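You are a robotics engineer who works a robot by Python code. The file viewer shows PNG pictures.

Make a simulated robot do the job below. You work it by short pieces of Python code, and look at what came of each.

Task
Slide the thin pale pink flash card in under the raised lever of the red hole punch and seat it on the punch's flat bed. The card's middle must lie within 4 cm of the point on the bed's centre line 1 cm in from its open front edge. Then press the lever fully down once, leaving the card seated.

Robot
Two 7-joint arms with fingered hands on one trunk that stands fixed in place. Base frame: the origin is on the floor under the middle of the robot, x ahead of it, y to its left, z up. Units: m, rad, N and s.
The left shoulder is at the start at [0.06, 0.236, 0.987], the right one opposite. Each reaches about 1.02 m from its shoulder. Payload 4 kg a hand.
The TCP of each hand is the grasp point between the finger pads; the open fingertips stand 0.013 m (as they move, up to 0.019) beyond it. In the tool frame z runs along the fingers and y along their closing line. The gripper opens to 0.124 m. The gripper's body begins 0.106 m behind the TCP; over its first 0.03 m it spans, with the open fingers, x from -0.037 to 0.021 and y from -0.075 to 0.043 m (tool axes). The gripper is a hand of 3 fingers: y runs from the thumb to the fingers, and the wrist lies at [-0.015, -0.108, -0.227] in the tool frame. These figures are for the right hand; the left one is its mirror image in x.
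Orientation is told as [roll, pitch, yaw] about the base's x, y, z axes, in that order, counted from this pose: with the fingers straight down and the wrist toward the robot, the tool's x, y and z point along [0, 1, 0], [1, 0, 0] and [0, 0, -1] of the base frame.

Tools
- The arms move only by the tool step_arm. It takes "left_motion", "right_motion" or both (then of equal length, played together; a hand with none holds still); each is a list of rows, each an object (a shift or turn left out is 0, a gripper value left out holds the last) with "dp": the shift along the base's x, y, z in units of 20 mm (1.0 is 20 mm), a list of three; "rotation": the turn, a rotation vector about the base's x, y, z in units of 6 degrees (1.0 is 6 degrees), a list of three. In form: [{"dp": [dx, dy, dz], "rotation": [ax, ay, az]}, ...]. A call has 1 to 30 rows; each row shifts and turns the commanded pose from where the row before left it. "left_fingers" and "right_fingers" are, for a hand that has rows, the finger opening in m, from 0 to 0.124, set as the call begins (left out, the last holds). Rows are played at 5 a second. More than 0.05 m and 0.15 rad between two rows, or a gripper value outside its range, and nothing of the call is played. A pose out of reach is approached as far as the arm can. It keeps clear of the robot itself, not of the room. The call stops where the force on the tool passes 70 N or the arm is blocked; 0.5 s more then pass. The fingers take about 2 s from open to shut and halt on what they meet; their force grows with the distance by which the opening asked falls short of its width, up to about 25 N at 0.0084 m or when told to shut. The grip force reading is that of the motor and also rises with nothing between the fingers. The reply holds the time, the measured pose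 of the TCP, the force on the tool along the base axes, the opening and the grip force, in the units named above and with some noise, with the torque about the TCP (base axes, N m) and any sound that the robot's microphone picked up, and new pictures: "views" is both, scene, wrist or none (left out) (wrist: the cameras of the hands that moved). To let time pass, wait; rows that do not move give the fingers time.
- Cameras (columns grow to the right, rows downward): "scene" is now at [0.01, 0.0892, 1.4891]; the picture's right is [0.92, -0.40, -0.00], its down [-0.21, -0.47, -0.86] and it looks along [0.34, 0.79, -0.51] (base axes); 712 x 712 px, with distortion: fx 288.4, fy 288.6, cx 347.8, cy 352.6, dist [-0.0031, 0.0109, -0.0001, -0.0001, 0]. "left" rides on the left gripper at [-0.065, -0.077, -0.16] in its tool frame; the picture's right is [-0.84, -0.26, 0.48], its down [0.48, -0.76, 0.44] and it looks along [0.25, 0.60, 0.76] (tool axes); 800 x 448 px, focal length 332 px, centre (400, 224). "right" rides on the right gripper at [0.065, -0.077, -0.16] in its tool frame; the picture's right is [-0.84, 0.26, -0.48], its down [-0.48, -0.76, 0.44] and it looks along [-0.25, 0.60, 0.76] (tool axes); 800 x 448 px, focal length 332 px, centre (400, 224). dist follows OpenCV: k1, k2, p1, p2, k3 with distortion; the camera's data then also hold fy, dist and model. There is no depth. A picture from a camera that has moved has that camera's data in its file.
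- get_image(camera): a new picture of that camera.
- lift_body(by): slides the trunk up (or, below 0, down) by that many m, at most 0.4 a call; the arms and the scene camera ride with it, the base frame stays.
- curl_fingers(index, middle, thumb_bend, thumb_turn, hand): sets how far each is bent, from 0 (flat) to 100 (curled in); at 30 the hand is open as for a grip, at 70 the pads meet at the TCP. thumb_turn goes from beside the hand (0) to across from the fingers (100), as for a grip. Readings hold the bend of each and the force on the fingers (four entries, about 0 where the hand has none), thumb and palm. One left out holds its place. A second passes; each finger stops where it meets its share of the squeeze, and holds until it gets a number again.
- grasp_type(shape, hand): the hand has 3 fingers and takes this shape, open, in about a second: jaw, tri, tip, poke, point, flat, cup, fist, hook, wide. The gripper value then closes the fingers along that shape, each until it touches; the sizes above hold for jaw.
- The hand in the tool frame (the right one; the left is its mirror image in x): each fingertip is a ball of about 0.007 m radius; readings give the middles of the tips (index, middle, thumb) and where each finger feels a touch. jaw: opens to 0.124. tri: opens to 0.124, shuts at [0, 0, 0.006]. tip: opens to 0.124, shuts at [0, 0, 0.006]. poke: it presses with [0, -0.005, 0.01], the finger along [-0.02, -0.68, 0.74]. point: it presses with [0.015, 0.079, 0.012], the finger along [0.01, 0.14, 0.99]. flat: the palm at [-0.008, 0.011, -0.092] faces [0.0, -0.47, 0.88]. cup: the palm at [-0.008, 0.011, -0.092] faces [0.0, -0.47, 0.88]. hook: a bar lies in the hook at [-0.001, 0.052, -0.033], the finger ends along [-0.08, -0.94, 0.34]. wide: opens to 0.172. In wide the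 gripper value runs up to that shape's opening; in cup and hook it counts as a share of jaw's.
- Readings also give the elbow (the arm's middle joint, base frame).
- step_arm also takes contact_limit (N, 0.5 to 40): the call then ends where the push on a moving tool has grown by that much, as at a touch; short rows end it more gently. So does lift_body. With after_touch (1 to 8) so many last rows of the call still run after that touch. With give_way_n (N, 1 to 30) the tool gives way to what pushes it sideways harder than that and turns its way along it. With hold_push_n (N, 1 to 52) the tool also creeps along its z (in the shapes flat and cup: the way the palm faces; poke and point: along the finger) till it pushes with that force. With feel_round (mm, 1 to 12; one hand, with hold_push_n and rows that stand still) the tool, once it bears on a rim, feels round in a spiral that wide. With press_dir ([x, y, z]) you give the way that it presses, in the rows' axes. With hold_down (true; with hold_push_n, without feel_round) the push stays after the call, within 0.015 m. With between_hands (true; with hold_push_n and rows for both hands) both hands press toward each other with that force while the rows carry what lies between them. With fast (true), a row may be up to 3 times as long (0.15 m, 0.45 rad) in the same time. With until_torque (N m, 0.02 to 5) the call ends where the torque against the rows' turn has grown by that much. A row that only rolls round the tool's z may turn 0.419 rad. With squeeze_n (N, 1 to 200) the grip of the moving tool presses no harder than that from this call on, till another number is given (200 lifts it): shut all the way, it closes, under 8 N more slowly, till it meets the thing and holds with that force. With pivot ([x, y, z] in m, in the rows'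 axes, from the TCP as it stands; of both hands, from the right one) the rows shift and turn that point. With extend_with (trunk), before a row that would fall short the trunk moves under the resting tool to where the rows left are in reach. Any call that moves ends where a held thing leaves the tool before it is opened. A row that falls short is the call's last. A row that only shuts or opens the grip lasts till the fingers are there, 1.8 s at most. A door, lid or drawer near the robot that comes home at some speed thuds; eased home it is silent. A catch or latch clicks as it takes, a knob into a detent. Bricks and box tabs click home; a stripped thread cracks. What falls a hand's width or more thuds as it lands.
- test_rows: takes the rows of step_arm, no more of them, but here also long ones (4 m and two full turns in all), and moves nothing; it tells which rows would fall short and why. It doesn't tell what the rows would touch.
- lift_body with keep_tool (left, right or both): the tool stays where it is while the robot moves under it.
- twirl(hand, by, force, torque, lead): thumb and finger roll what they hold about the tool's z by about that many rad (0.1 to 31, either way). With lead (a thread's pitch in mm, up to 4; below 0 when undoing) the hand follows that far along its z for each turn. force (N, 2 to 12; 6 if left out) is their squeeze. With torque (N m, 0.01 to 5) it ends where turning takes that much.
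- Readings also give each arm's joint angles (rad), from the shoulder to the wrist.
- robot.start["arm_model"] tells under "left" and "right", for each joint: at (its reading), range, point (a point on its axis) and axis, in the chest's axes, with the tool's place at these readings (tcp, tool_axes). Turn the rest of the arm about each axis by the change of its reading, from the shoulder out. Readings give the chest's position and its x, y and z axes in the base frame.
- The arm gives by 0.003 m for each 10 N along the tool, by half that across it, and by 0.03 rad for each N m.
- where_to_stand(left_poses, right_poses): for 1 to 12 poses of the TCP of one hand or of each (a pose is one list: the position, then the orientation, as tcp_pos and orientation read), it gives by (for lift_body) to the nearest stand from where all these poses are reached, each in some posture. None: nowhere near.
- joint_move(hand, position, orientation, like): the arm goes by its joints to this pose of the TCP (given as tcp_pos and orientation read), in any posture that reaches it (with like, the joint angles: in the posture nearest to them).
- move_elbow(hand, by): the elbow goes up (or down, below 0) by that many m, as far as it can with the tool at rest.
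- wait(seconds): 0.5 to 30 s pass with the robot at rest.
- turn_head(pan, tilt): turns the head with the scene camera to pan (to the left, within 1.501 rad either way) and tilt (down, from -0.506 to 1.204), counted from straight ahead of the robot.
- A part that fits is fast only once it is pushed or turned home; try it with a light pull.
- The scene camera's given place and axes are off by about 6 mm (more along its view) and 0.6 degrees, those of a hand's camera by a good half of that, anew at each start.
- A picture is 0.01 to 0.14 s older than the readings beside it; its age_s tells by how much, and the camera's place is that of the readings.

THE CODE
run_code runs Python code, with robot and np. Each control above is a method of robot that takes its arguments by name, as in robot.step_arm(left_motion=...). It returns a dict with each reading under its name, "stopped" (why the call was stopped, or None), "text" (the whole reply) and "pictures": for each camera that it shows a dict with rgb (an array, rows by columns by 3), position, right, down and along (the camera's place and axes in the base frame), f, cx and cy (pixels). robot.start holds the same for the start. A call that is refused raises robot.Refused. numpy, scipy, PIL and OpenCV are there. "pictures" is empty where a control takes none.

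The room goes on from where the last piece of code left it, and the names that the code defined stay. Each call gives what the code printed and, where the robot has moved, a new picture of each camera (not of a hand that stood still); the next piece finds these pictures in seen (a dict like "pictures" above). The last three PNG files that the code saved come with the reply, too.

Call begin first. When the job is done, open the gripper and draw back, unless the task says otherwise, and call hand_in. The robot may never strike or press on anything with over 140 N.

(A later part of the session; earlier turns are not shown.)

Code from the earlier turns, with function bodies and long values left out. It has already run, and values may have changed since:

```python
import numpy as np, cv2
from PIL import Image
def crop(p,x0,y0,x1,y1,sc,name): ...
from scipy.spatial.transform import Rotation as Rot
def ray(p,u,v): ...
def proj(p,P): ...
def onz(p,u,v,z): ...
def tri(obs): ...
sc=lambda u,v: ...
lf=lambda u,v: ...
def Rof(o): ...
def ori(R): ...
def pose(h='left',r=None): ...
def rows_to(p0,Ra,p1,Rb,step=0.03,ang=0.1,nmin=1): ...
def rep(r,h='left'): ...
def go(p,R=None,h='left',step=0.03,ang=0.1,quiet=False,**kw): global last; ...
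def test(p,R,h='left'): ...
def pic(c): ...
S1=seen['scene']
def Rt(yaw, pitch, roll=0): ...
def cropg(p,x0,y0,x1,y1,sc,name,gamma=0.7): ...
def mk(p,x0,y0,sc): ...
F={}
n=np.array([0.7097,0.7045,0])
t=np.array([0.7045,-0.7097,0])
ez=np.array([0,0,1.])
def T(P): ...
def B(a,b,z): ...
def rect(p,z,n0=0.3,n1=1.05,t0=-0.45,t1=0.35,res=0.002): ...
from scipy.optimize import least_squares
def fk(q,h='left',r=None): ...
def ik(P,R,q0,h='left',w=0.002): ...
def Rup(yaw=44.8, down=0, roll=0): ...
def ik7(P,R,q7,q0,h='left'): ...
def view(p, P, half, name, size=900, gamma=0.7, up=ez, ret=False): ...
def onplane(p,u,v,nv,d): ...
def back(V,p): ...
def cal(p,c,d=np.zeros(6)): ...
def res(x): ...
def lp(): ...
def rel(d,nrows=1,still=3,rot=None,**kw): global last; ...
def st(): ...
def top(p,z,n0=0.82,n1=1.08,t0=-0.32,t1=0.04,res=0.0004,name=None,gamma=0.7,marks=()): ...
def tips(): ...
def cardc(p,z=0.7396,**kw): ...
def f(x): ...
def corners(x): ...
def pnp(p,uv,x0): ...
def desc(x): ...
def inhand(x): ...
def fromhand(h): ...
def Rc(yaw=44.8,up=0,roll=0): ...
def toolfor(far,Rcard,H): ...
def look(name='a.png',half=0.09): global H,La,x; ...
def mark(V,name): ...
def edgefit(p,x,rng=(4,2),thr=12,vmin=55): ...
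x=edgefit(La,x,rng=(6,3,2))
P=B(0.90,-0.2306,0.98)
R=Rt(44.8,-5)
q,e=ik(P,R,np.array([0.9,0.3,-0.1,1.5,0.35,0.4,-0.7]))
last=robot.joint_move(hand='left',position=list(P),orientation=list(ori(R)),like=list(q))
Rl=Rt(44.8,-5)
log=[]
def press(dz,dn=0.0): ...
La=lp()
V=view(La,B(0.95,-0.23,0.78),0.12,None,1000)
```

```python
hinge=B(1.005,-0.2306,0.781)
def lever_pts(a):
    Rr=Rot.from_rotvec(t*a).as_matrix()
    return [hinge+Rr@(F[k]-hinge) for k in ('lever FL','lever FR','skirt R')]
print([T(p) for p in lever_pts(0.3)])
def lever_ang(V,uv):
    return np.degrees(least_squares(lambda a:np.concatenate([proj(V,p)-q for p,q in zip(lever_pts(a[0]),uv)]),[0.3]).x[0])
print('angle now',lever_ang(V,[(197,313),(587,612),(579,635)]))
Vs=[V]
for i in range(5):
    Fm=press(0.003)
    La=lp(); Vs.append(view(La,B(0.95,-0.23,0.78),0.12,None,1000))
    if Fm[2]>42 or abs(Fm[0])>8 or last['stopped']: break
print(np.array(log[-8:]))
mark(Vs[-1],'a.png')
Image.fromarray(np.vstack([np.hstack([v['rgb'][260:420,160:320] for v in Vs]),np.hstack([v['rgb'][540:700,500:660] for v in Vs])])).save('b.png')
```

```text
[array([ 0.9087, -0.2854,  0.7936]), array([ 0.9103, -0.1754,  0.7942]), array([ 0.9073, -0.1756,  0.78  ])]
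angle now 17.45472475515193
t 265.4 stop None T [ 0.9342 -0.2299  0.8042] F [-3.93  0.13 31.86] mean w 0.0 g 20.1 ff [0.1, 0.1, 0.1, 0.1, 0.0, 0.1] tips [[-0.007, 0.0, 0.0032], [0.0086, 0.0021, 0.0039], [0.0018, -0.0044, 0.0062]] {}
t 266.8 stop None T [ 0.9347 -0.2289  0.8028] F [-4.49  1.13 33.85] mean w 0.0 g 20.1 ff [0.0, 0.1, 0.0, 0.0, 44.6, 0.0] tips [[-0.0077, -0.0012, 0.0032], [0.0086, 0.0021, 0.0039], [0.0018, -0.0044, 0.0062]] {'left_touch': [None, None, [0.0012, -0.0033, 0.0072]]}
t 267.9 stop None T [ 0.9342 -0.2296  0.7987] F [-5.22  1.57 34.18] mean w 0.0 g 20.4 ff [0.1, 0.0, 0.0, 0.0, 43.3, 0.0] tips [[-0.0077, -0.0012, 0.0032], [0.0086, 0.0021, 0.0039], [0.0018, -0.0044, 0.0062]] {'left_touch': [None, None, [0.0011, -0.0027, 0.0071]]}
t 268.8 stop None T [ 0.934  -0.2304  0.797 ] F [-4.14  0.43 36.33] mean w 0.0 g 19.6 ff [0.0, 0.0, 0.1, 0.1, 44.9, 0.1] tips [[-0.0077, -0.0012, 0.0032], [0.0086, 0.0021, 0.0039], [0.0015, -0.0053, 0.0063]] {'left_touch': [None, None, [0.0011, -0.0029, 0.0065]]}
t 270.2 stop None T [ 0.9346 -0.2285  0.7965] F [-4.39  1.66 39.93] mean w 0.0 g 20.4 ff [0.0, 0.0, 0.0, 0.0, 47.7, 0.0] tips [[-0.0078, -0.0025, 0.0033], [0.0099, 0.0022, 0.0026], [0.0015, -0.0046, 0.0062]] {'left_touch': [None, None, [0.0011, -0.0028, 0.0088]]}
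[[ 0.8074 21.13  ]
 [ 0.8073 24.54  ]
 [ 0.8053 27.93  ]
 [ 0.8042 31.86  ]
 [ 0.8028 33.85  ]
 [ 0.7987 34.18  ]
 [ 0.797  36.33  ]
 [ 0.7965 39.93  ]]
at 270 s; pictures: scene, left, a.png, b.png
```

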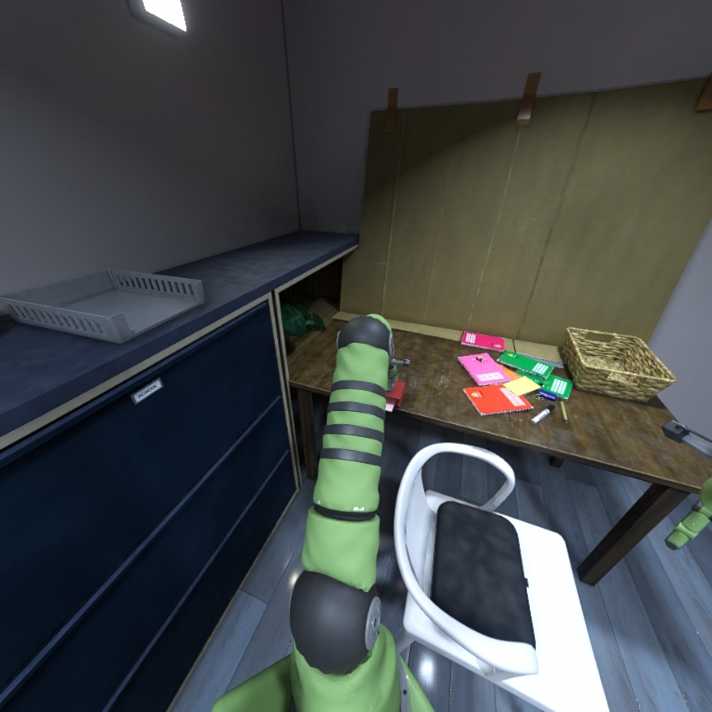

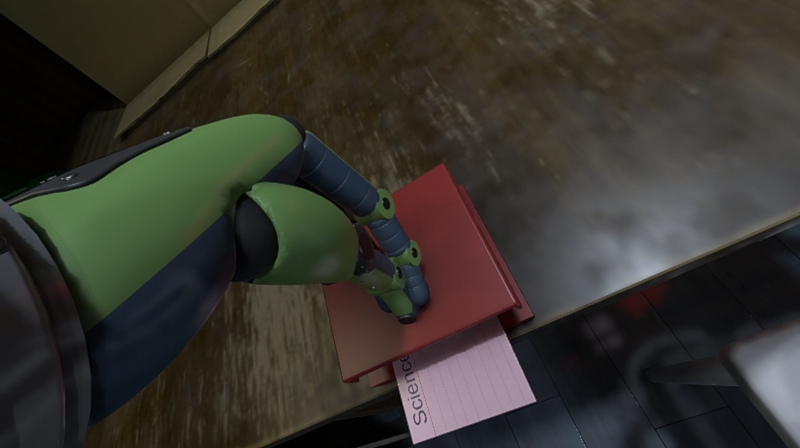

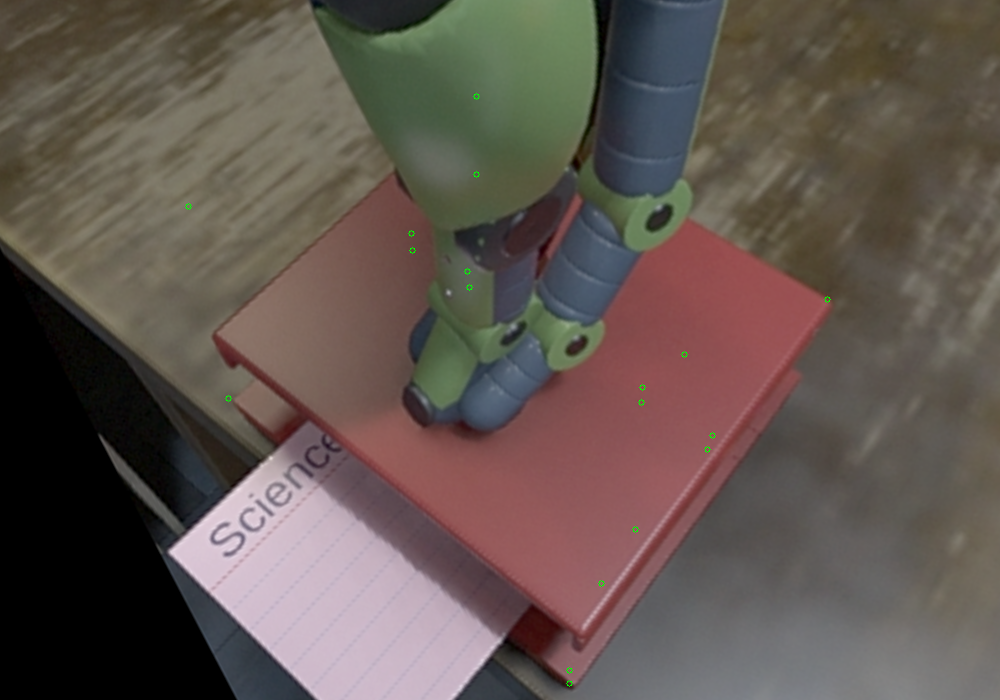

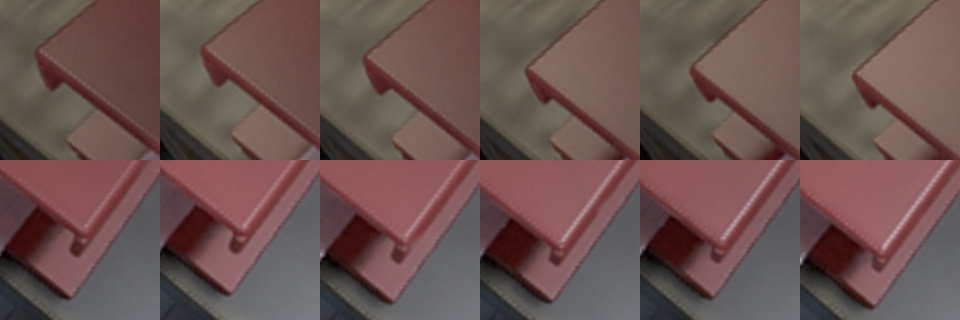

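```python
print('angle',lever_ang(Vs[-1],[(214,335),(583,630),(580,648)]))
Vs=[Vs[-1]]
for i in range(4):
    Fm=press(0.003,dn=-0.0005)
    La=lp(); Vs.append(view(La,B(0.95,-0.23,0.78),0.12,None,1000))
    if Fm[2]>52 or abs(Fm[0])>10 or last['stopped']: break
print(np.array(log[-8:]))
mark(Vs[-1],'a.png')
Image.fromarray(np.vstack([np.hstack([v['rgb'][290:450,170:330] for v in Vs]),np.hstack([v['rgb'][540:700,500:660] for v in Vs])])).resize((240*len(Vs),480),Image.BICUBIC).save('b.png')
```

```text
angle 24.320623860004723
t 271.4 stop None T [ 0.9343 -0.2282  0.7964] F [-5.01  1.44 43.8 ] mean w 0.0 g 19.9 ff [0.0, 0.2, 0.1, 0.0, 52.3, 0.0] tips [[-0.0071, -0.0027, 0.0033], [0.0099, 0.0022, 0.0026], [0.0035, -0.0045, 0.0063]] {'left_touch': [None, None, [0.0022, -0.0026, 0.0071]]}
t 272.6 stop None T [ 0.9345 -0.2291  0.7964] F [-5.77  0.64 48.57] mean w 0.0 g 20.4 ff [0.0, 0.0, 0.0, 0.1, 57.6, 0.0] tips [[-0.0071, -0.0027, 0.0033], [0.0089, 0.0022, 0.003], [0.0018, -0.0052, 0.0062]] {'left_touch': [None, None, [0.0018, -0.0032, 0.0066]]}
t 273.5 stop None T [ 0.9346 -0.2291  0.7963] F [-6.11  0.93 53.55] mean w 0.0 g 19.7 ff [0.0, 0.0, 0.0, 0.0, 67.6, 0.1] tips [[-0.0071, -0.0027, 0.0033], [0.0089, 0.0022, 0.003], [0.0018, -0.0052, 0.0062]] {'left_touch': [None, None, [0.0018, -0.0031, 0.0075]]}
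[[ 0.8042 31.86  ]
 [ 0.8028 33.85  ]
 [ 0.7987 34.18  ]
 [ 0.797  36.33  ]
 [ 0.7965 39.93  ]
 [ 0.7964 43.8   ]
 [ 0.7964 48.57  ]
 [ 0.7963 53.55  ]]
at 274 s; pictures: scene, a.png, b.png
```

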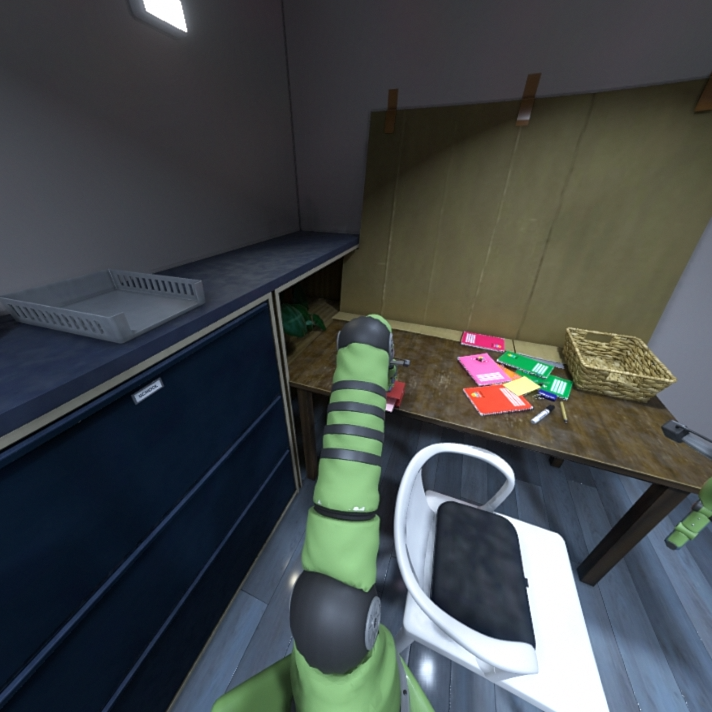

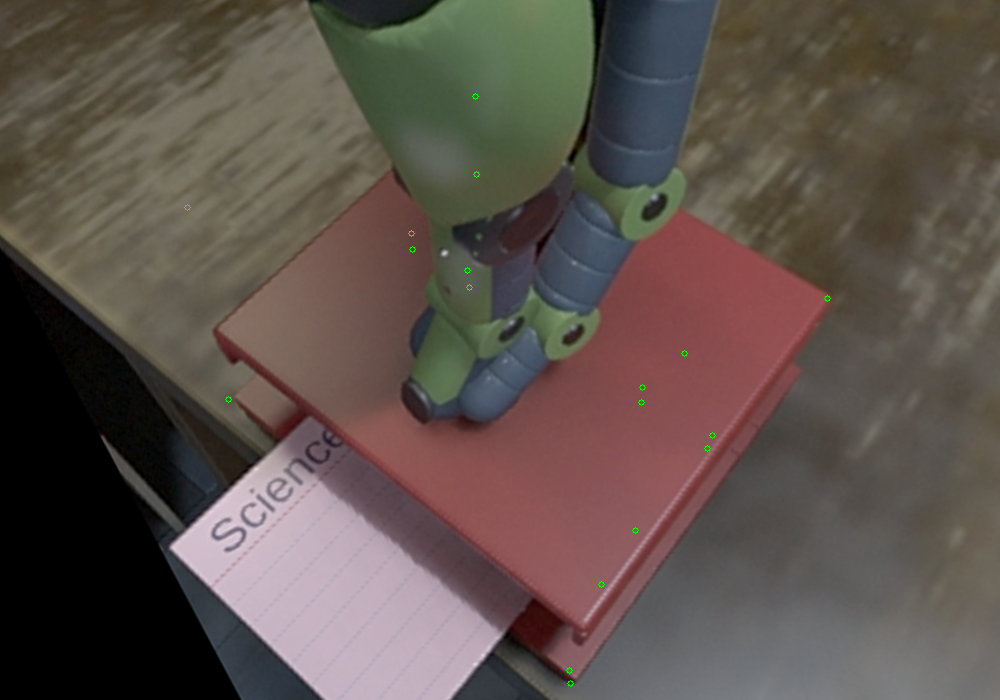

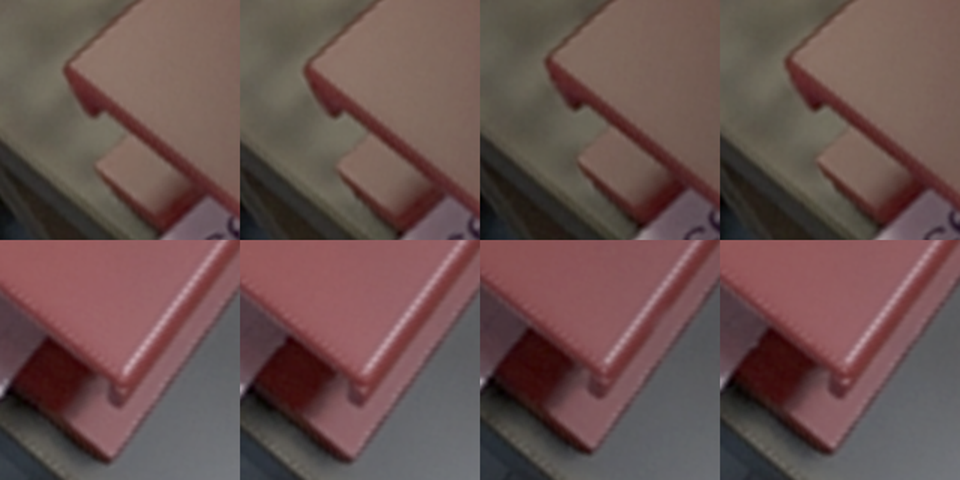

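```python
rel(0.036*ez+0.0015*n,nrows=9,still=2)
rel(0.050*ez,nrows=14,still=2)
rel(0.04*ez,nrows=3,still=2)
La=lp(); V=view(La,B(0.94,-0.23,0.77),0.12,None,1000); mark(V,'a.png')
```

```text
t 276.3 stop None T [ 0.9347 -0.2291  0.8107] F [-0.36  0.84 14.61] mean w 0.0 g 20.0 ff [0.0, 0.0, 0.0, 0.0, 0.1, 0.0] tips [[-0.0073, 0.0006, 0.0047], [0.0107, 0.0041, 0.0052], [0.0027, -0.0027, 0.0062]] {}
t 280.2 stop None T [ 0.9308 -0.2296  0.8546] F [-0.13 -0.28  0.3 ] mean w 0.0 g 19.6 ff [0.0, 0.1, 0.0, 0.0, 0.0, 0.0] tips [[-0.0086, 0.0024, 0.0037], [0.0085, 0.0046, 0.0053], [0.0023, -0.0019, 0.0069]] {}
t 281.9 stop None T [ 0.9294 -0.2312  0.8929] F [-0.1  -0.31  0.31] mean w 0.0 g 19.8 ff [0.0, 0.0, 0.0, 0.0, 0.1, 0.0] tips [[-0.0085, 0.0008, 0.0035], [0.0085, 0.0052, 0.0046], [0.0014, -0.001, 0.0059]] {}
at 282 s; pictures: scene, right, left, a.png
```

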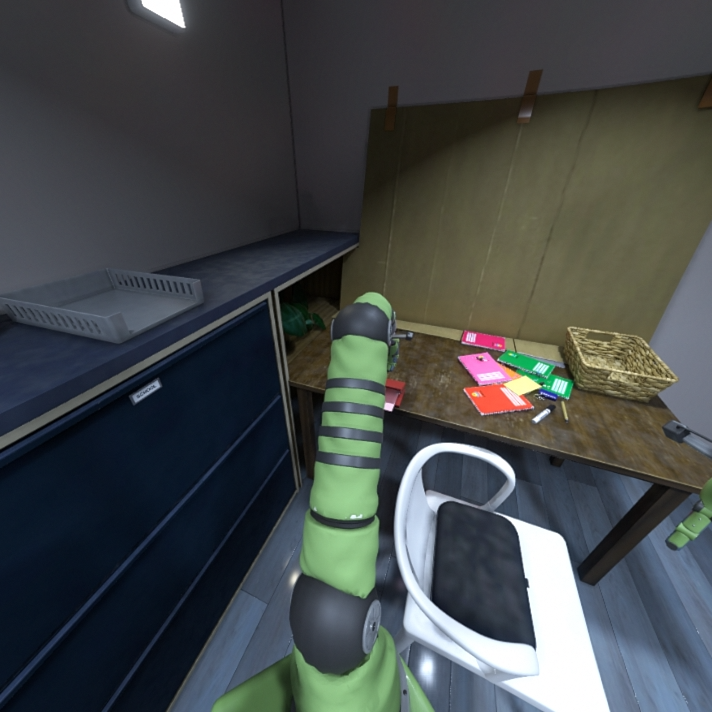

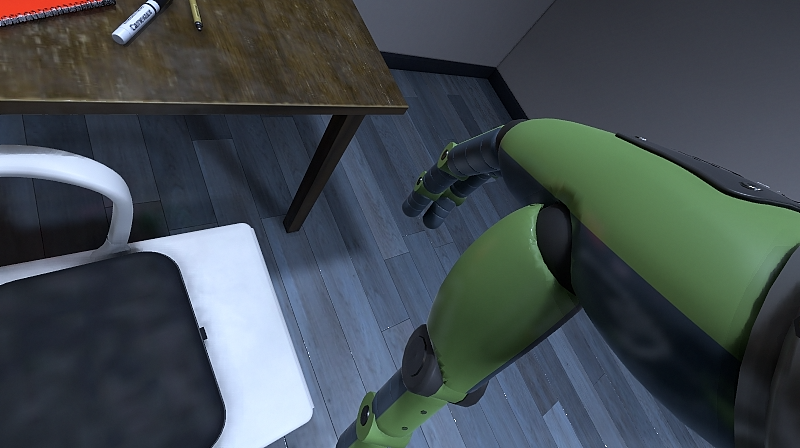

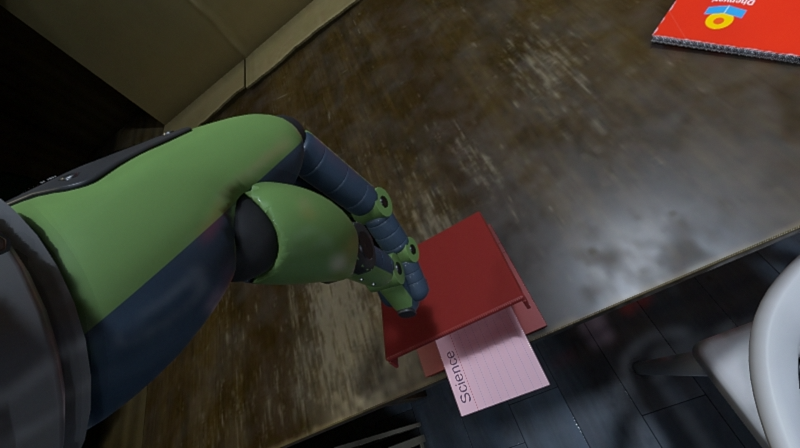

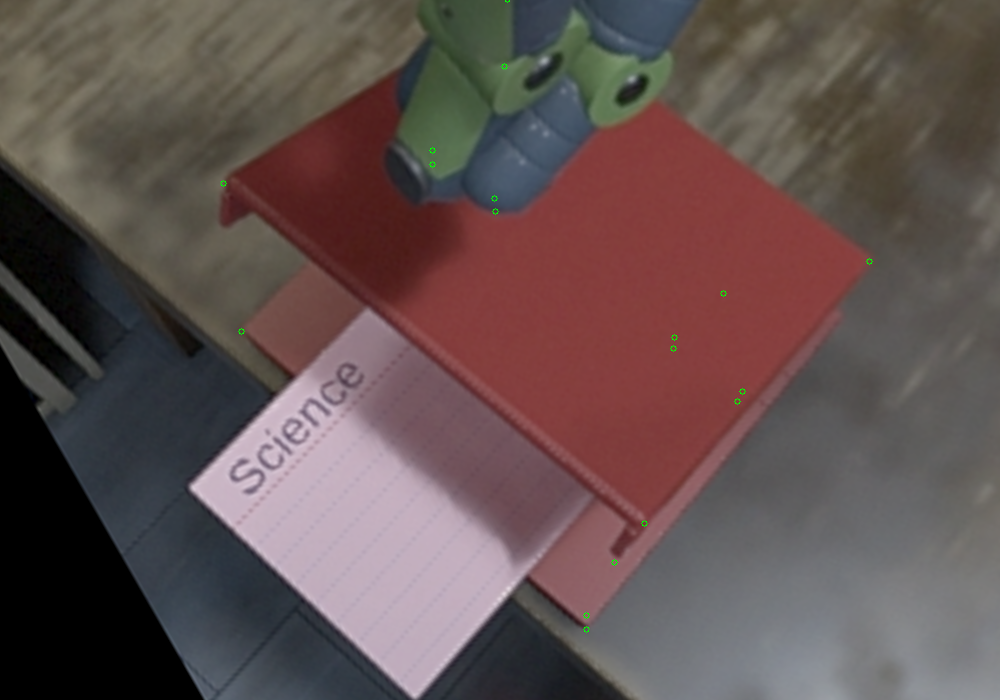

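```python
r=go(B(0.86,-0.26,0.95),Rt(44.8,10))
r=go(B(0.79,-0.31,0.90),Rt(44.8,22),left_fingers=0.124,squeeze_n=200)
last=robot.wait(seconds=2); st()
La=lp(); x=edgefit(La,x,rng=(5,3,2),vmin=40); desc(x)
target=(F['bed FL']+F['bed FR'])/2+0.01*n
print('distance of middle to target',np.linalg.norm(x[:3]-target))
V=view(La,B(0.94,-0.23,0.77),0.12,None,1000); mark(V,'a.png')
r=go(B(0.74,-0.30,0.98),Rt(44.8,5))
S9=pic('scene')
Image.fromarray(np.vstack([S1['rgb'][300:712,330:712][:200],S9['rgb'][300:712,330:712][:200]])).resize((1146,1200),Image.BICUBIC).save('b.png')
```

```text
t 285.6 stop None pos [0.4317, 0.7887, 0.9484] ori [0.0, -0.175, 0.782] F [0.8, 0.0, -0.4] M [-0.01, 0.01, 0.01] w 0.0 ff [0.0, 0.0, 0.0, 0.0, 0.1, 0.0] elb [0.1121, 0.4356, 1.3316]
t 288.0 stop None pos [0.3405, 0.7782, 0.9021] ori [-0.003, -0.388, 0.787] F [-0.5, 0.0, 1.1] M [0.04, 0.0, 0.04] w 0.1171 ff [0.2, 0.0, 0.0, 0.0, 0.0, 0.0] elb [0.071, 0.4259, 1.3381]
t 290.0 stop None T [ 0.7899 -0.3124  0.902 ] F [-0.17 -0.03  0.12] mean w 0.1171 g 0.1 ff [0.0, 0.0, 0.0, 0.1, 0.0, 0.0] tips [[-0.0077, 0.0689, 0.0046], [0.0088, 0.0685, 0.0055], [0.0006, -0.069, 0.0024]] {}
 fit n [29  4 29 30] med res 0.06
 card mid [ 0.928  -0.2299  0.7512] yaw 44.0 up -2.1 roll(left up) -0.5 
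 corners [[0.8649, -0.2688, 0.7532], [0.992, -0.2671, 0.7485], [0.991, -0.1909, 0.7492], [0.8639, -0.1926, 0.7539]]
distance of middle to target 0.012776114944146743
t 292.5 stop None pos [0.3098, 0.7352, 0.9794] ori [0.002, -0.083, 0.778] F [-0.5, -0.4, -0.4] M [-0.03, 0.0, -0.02] w 0.1171 ff [0.0, 0.0, 0.0, 0.0, 0.1, 0.0] elb [0.082, 0.3457, 1.3695]
at 293 s; pictures: scene, left, a.png, b.png
```

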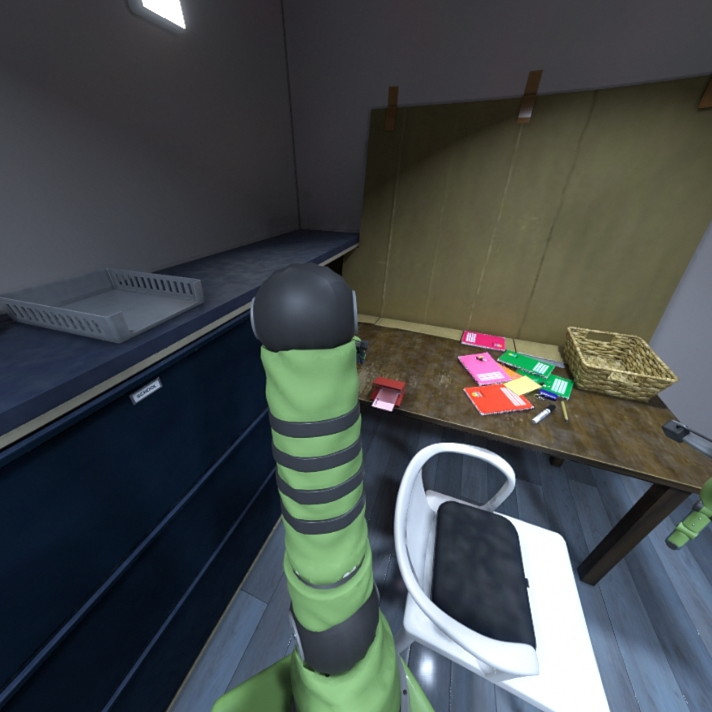

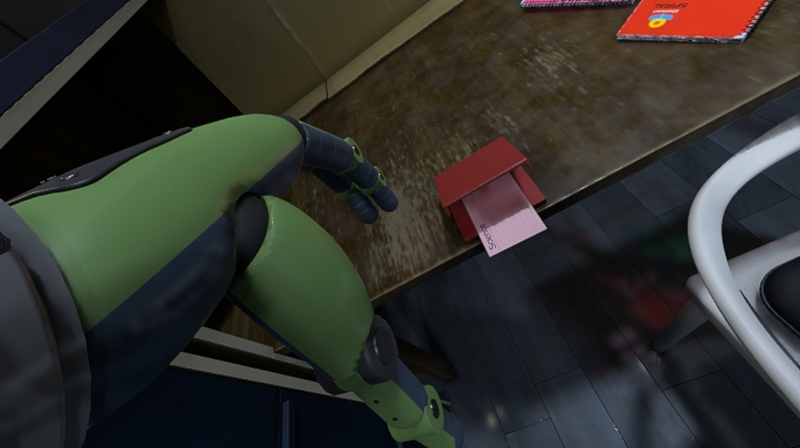

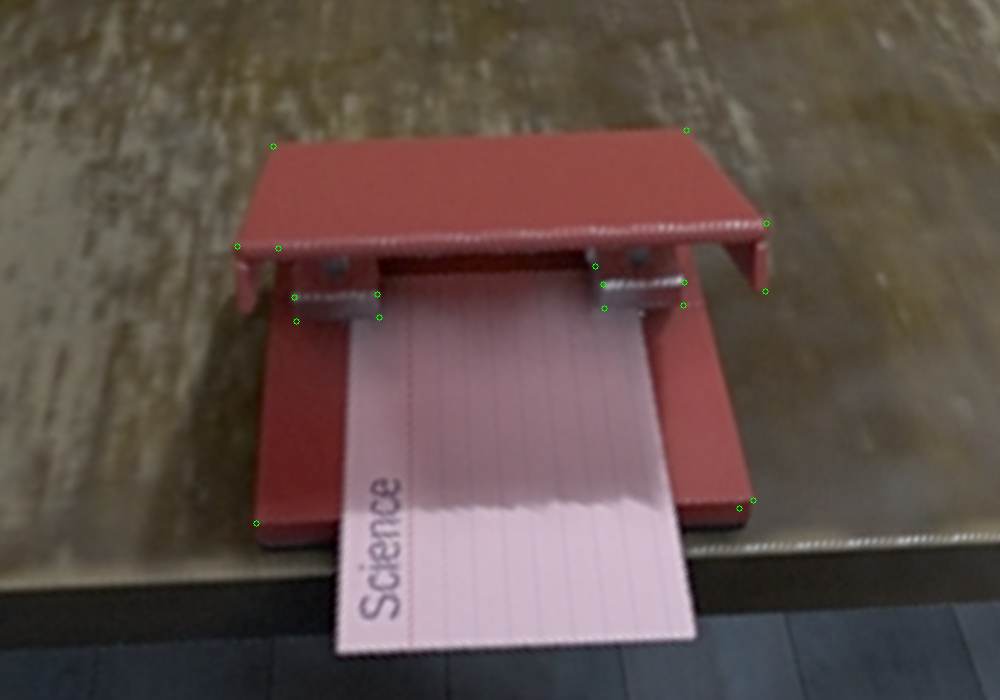

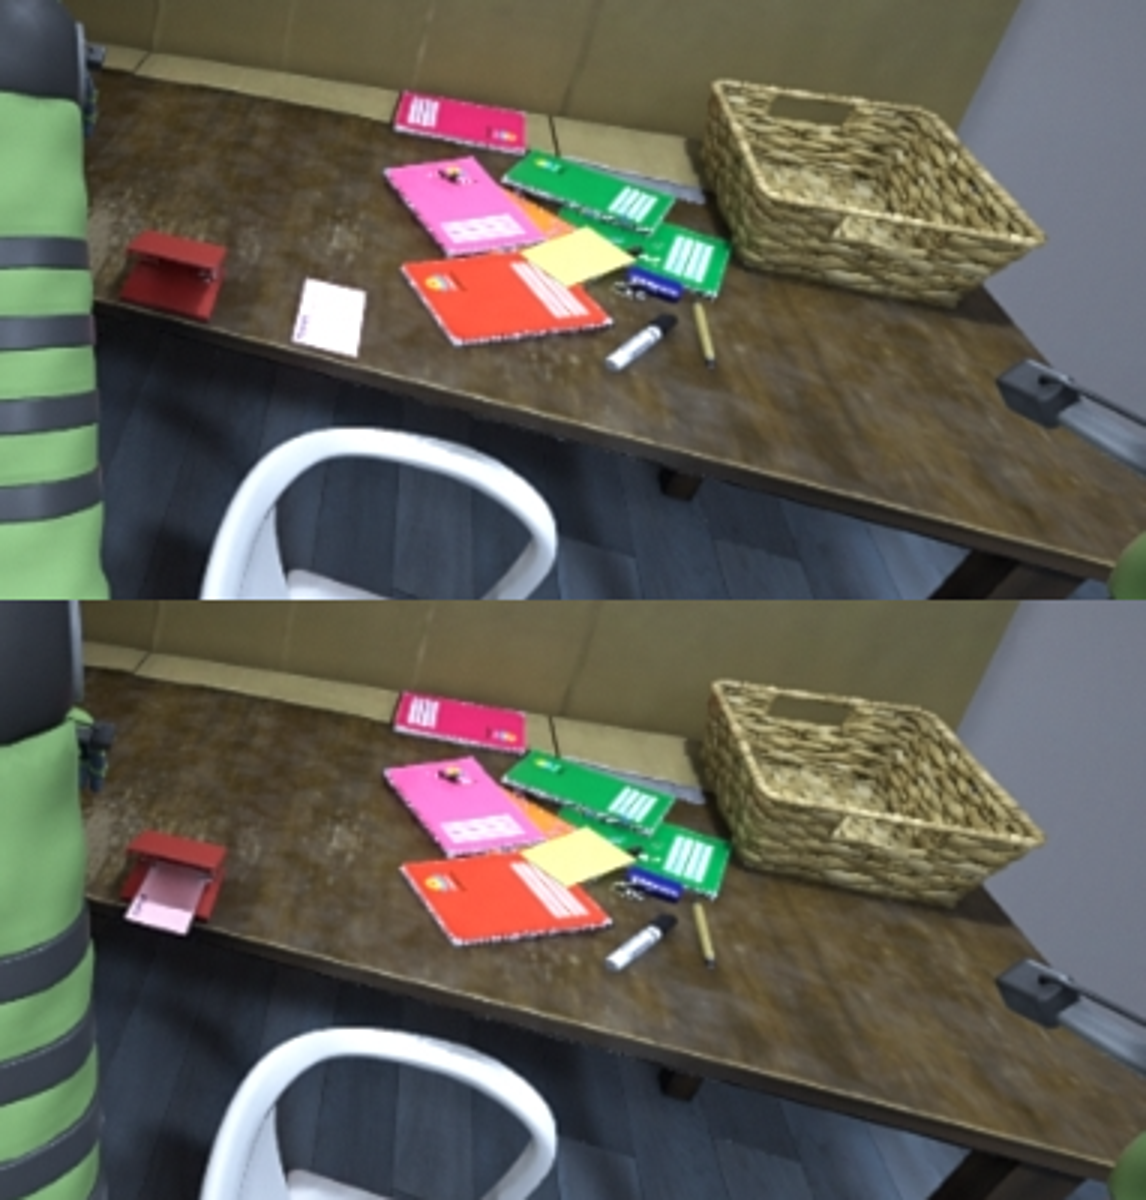

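Request:
hand_in()

```text
Handed in.
```

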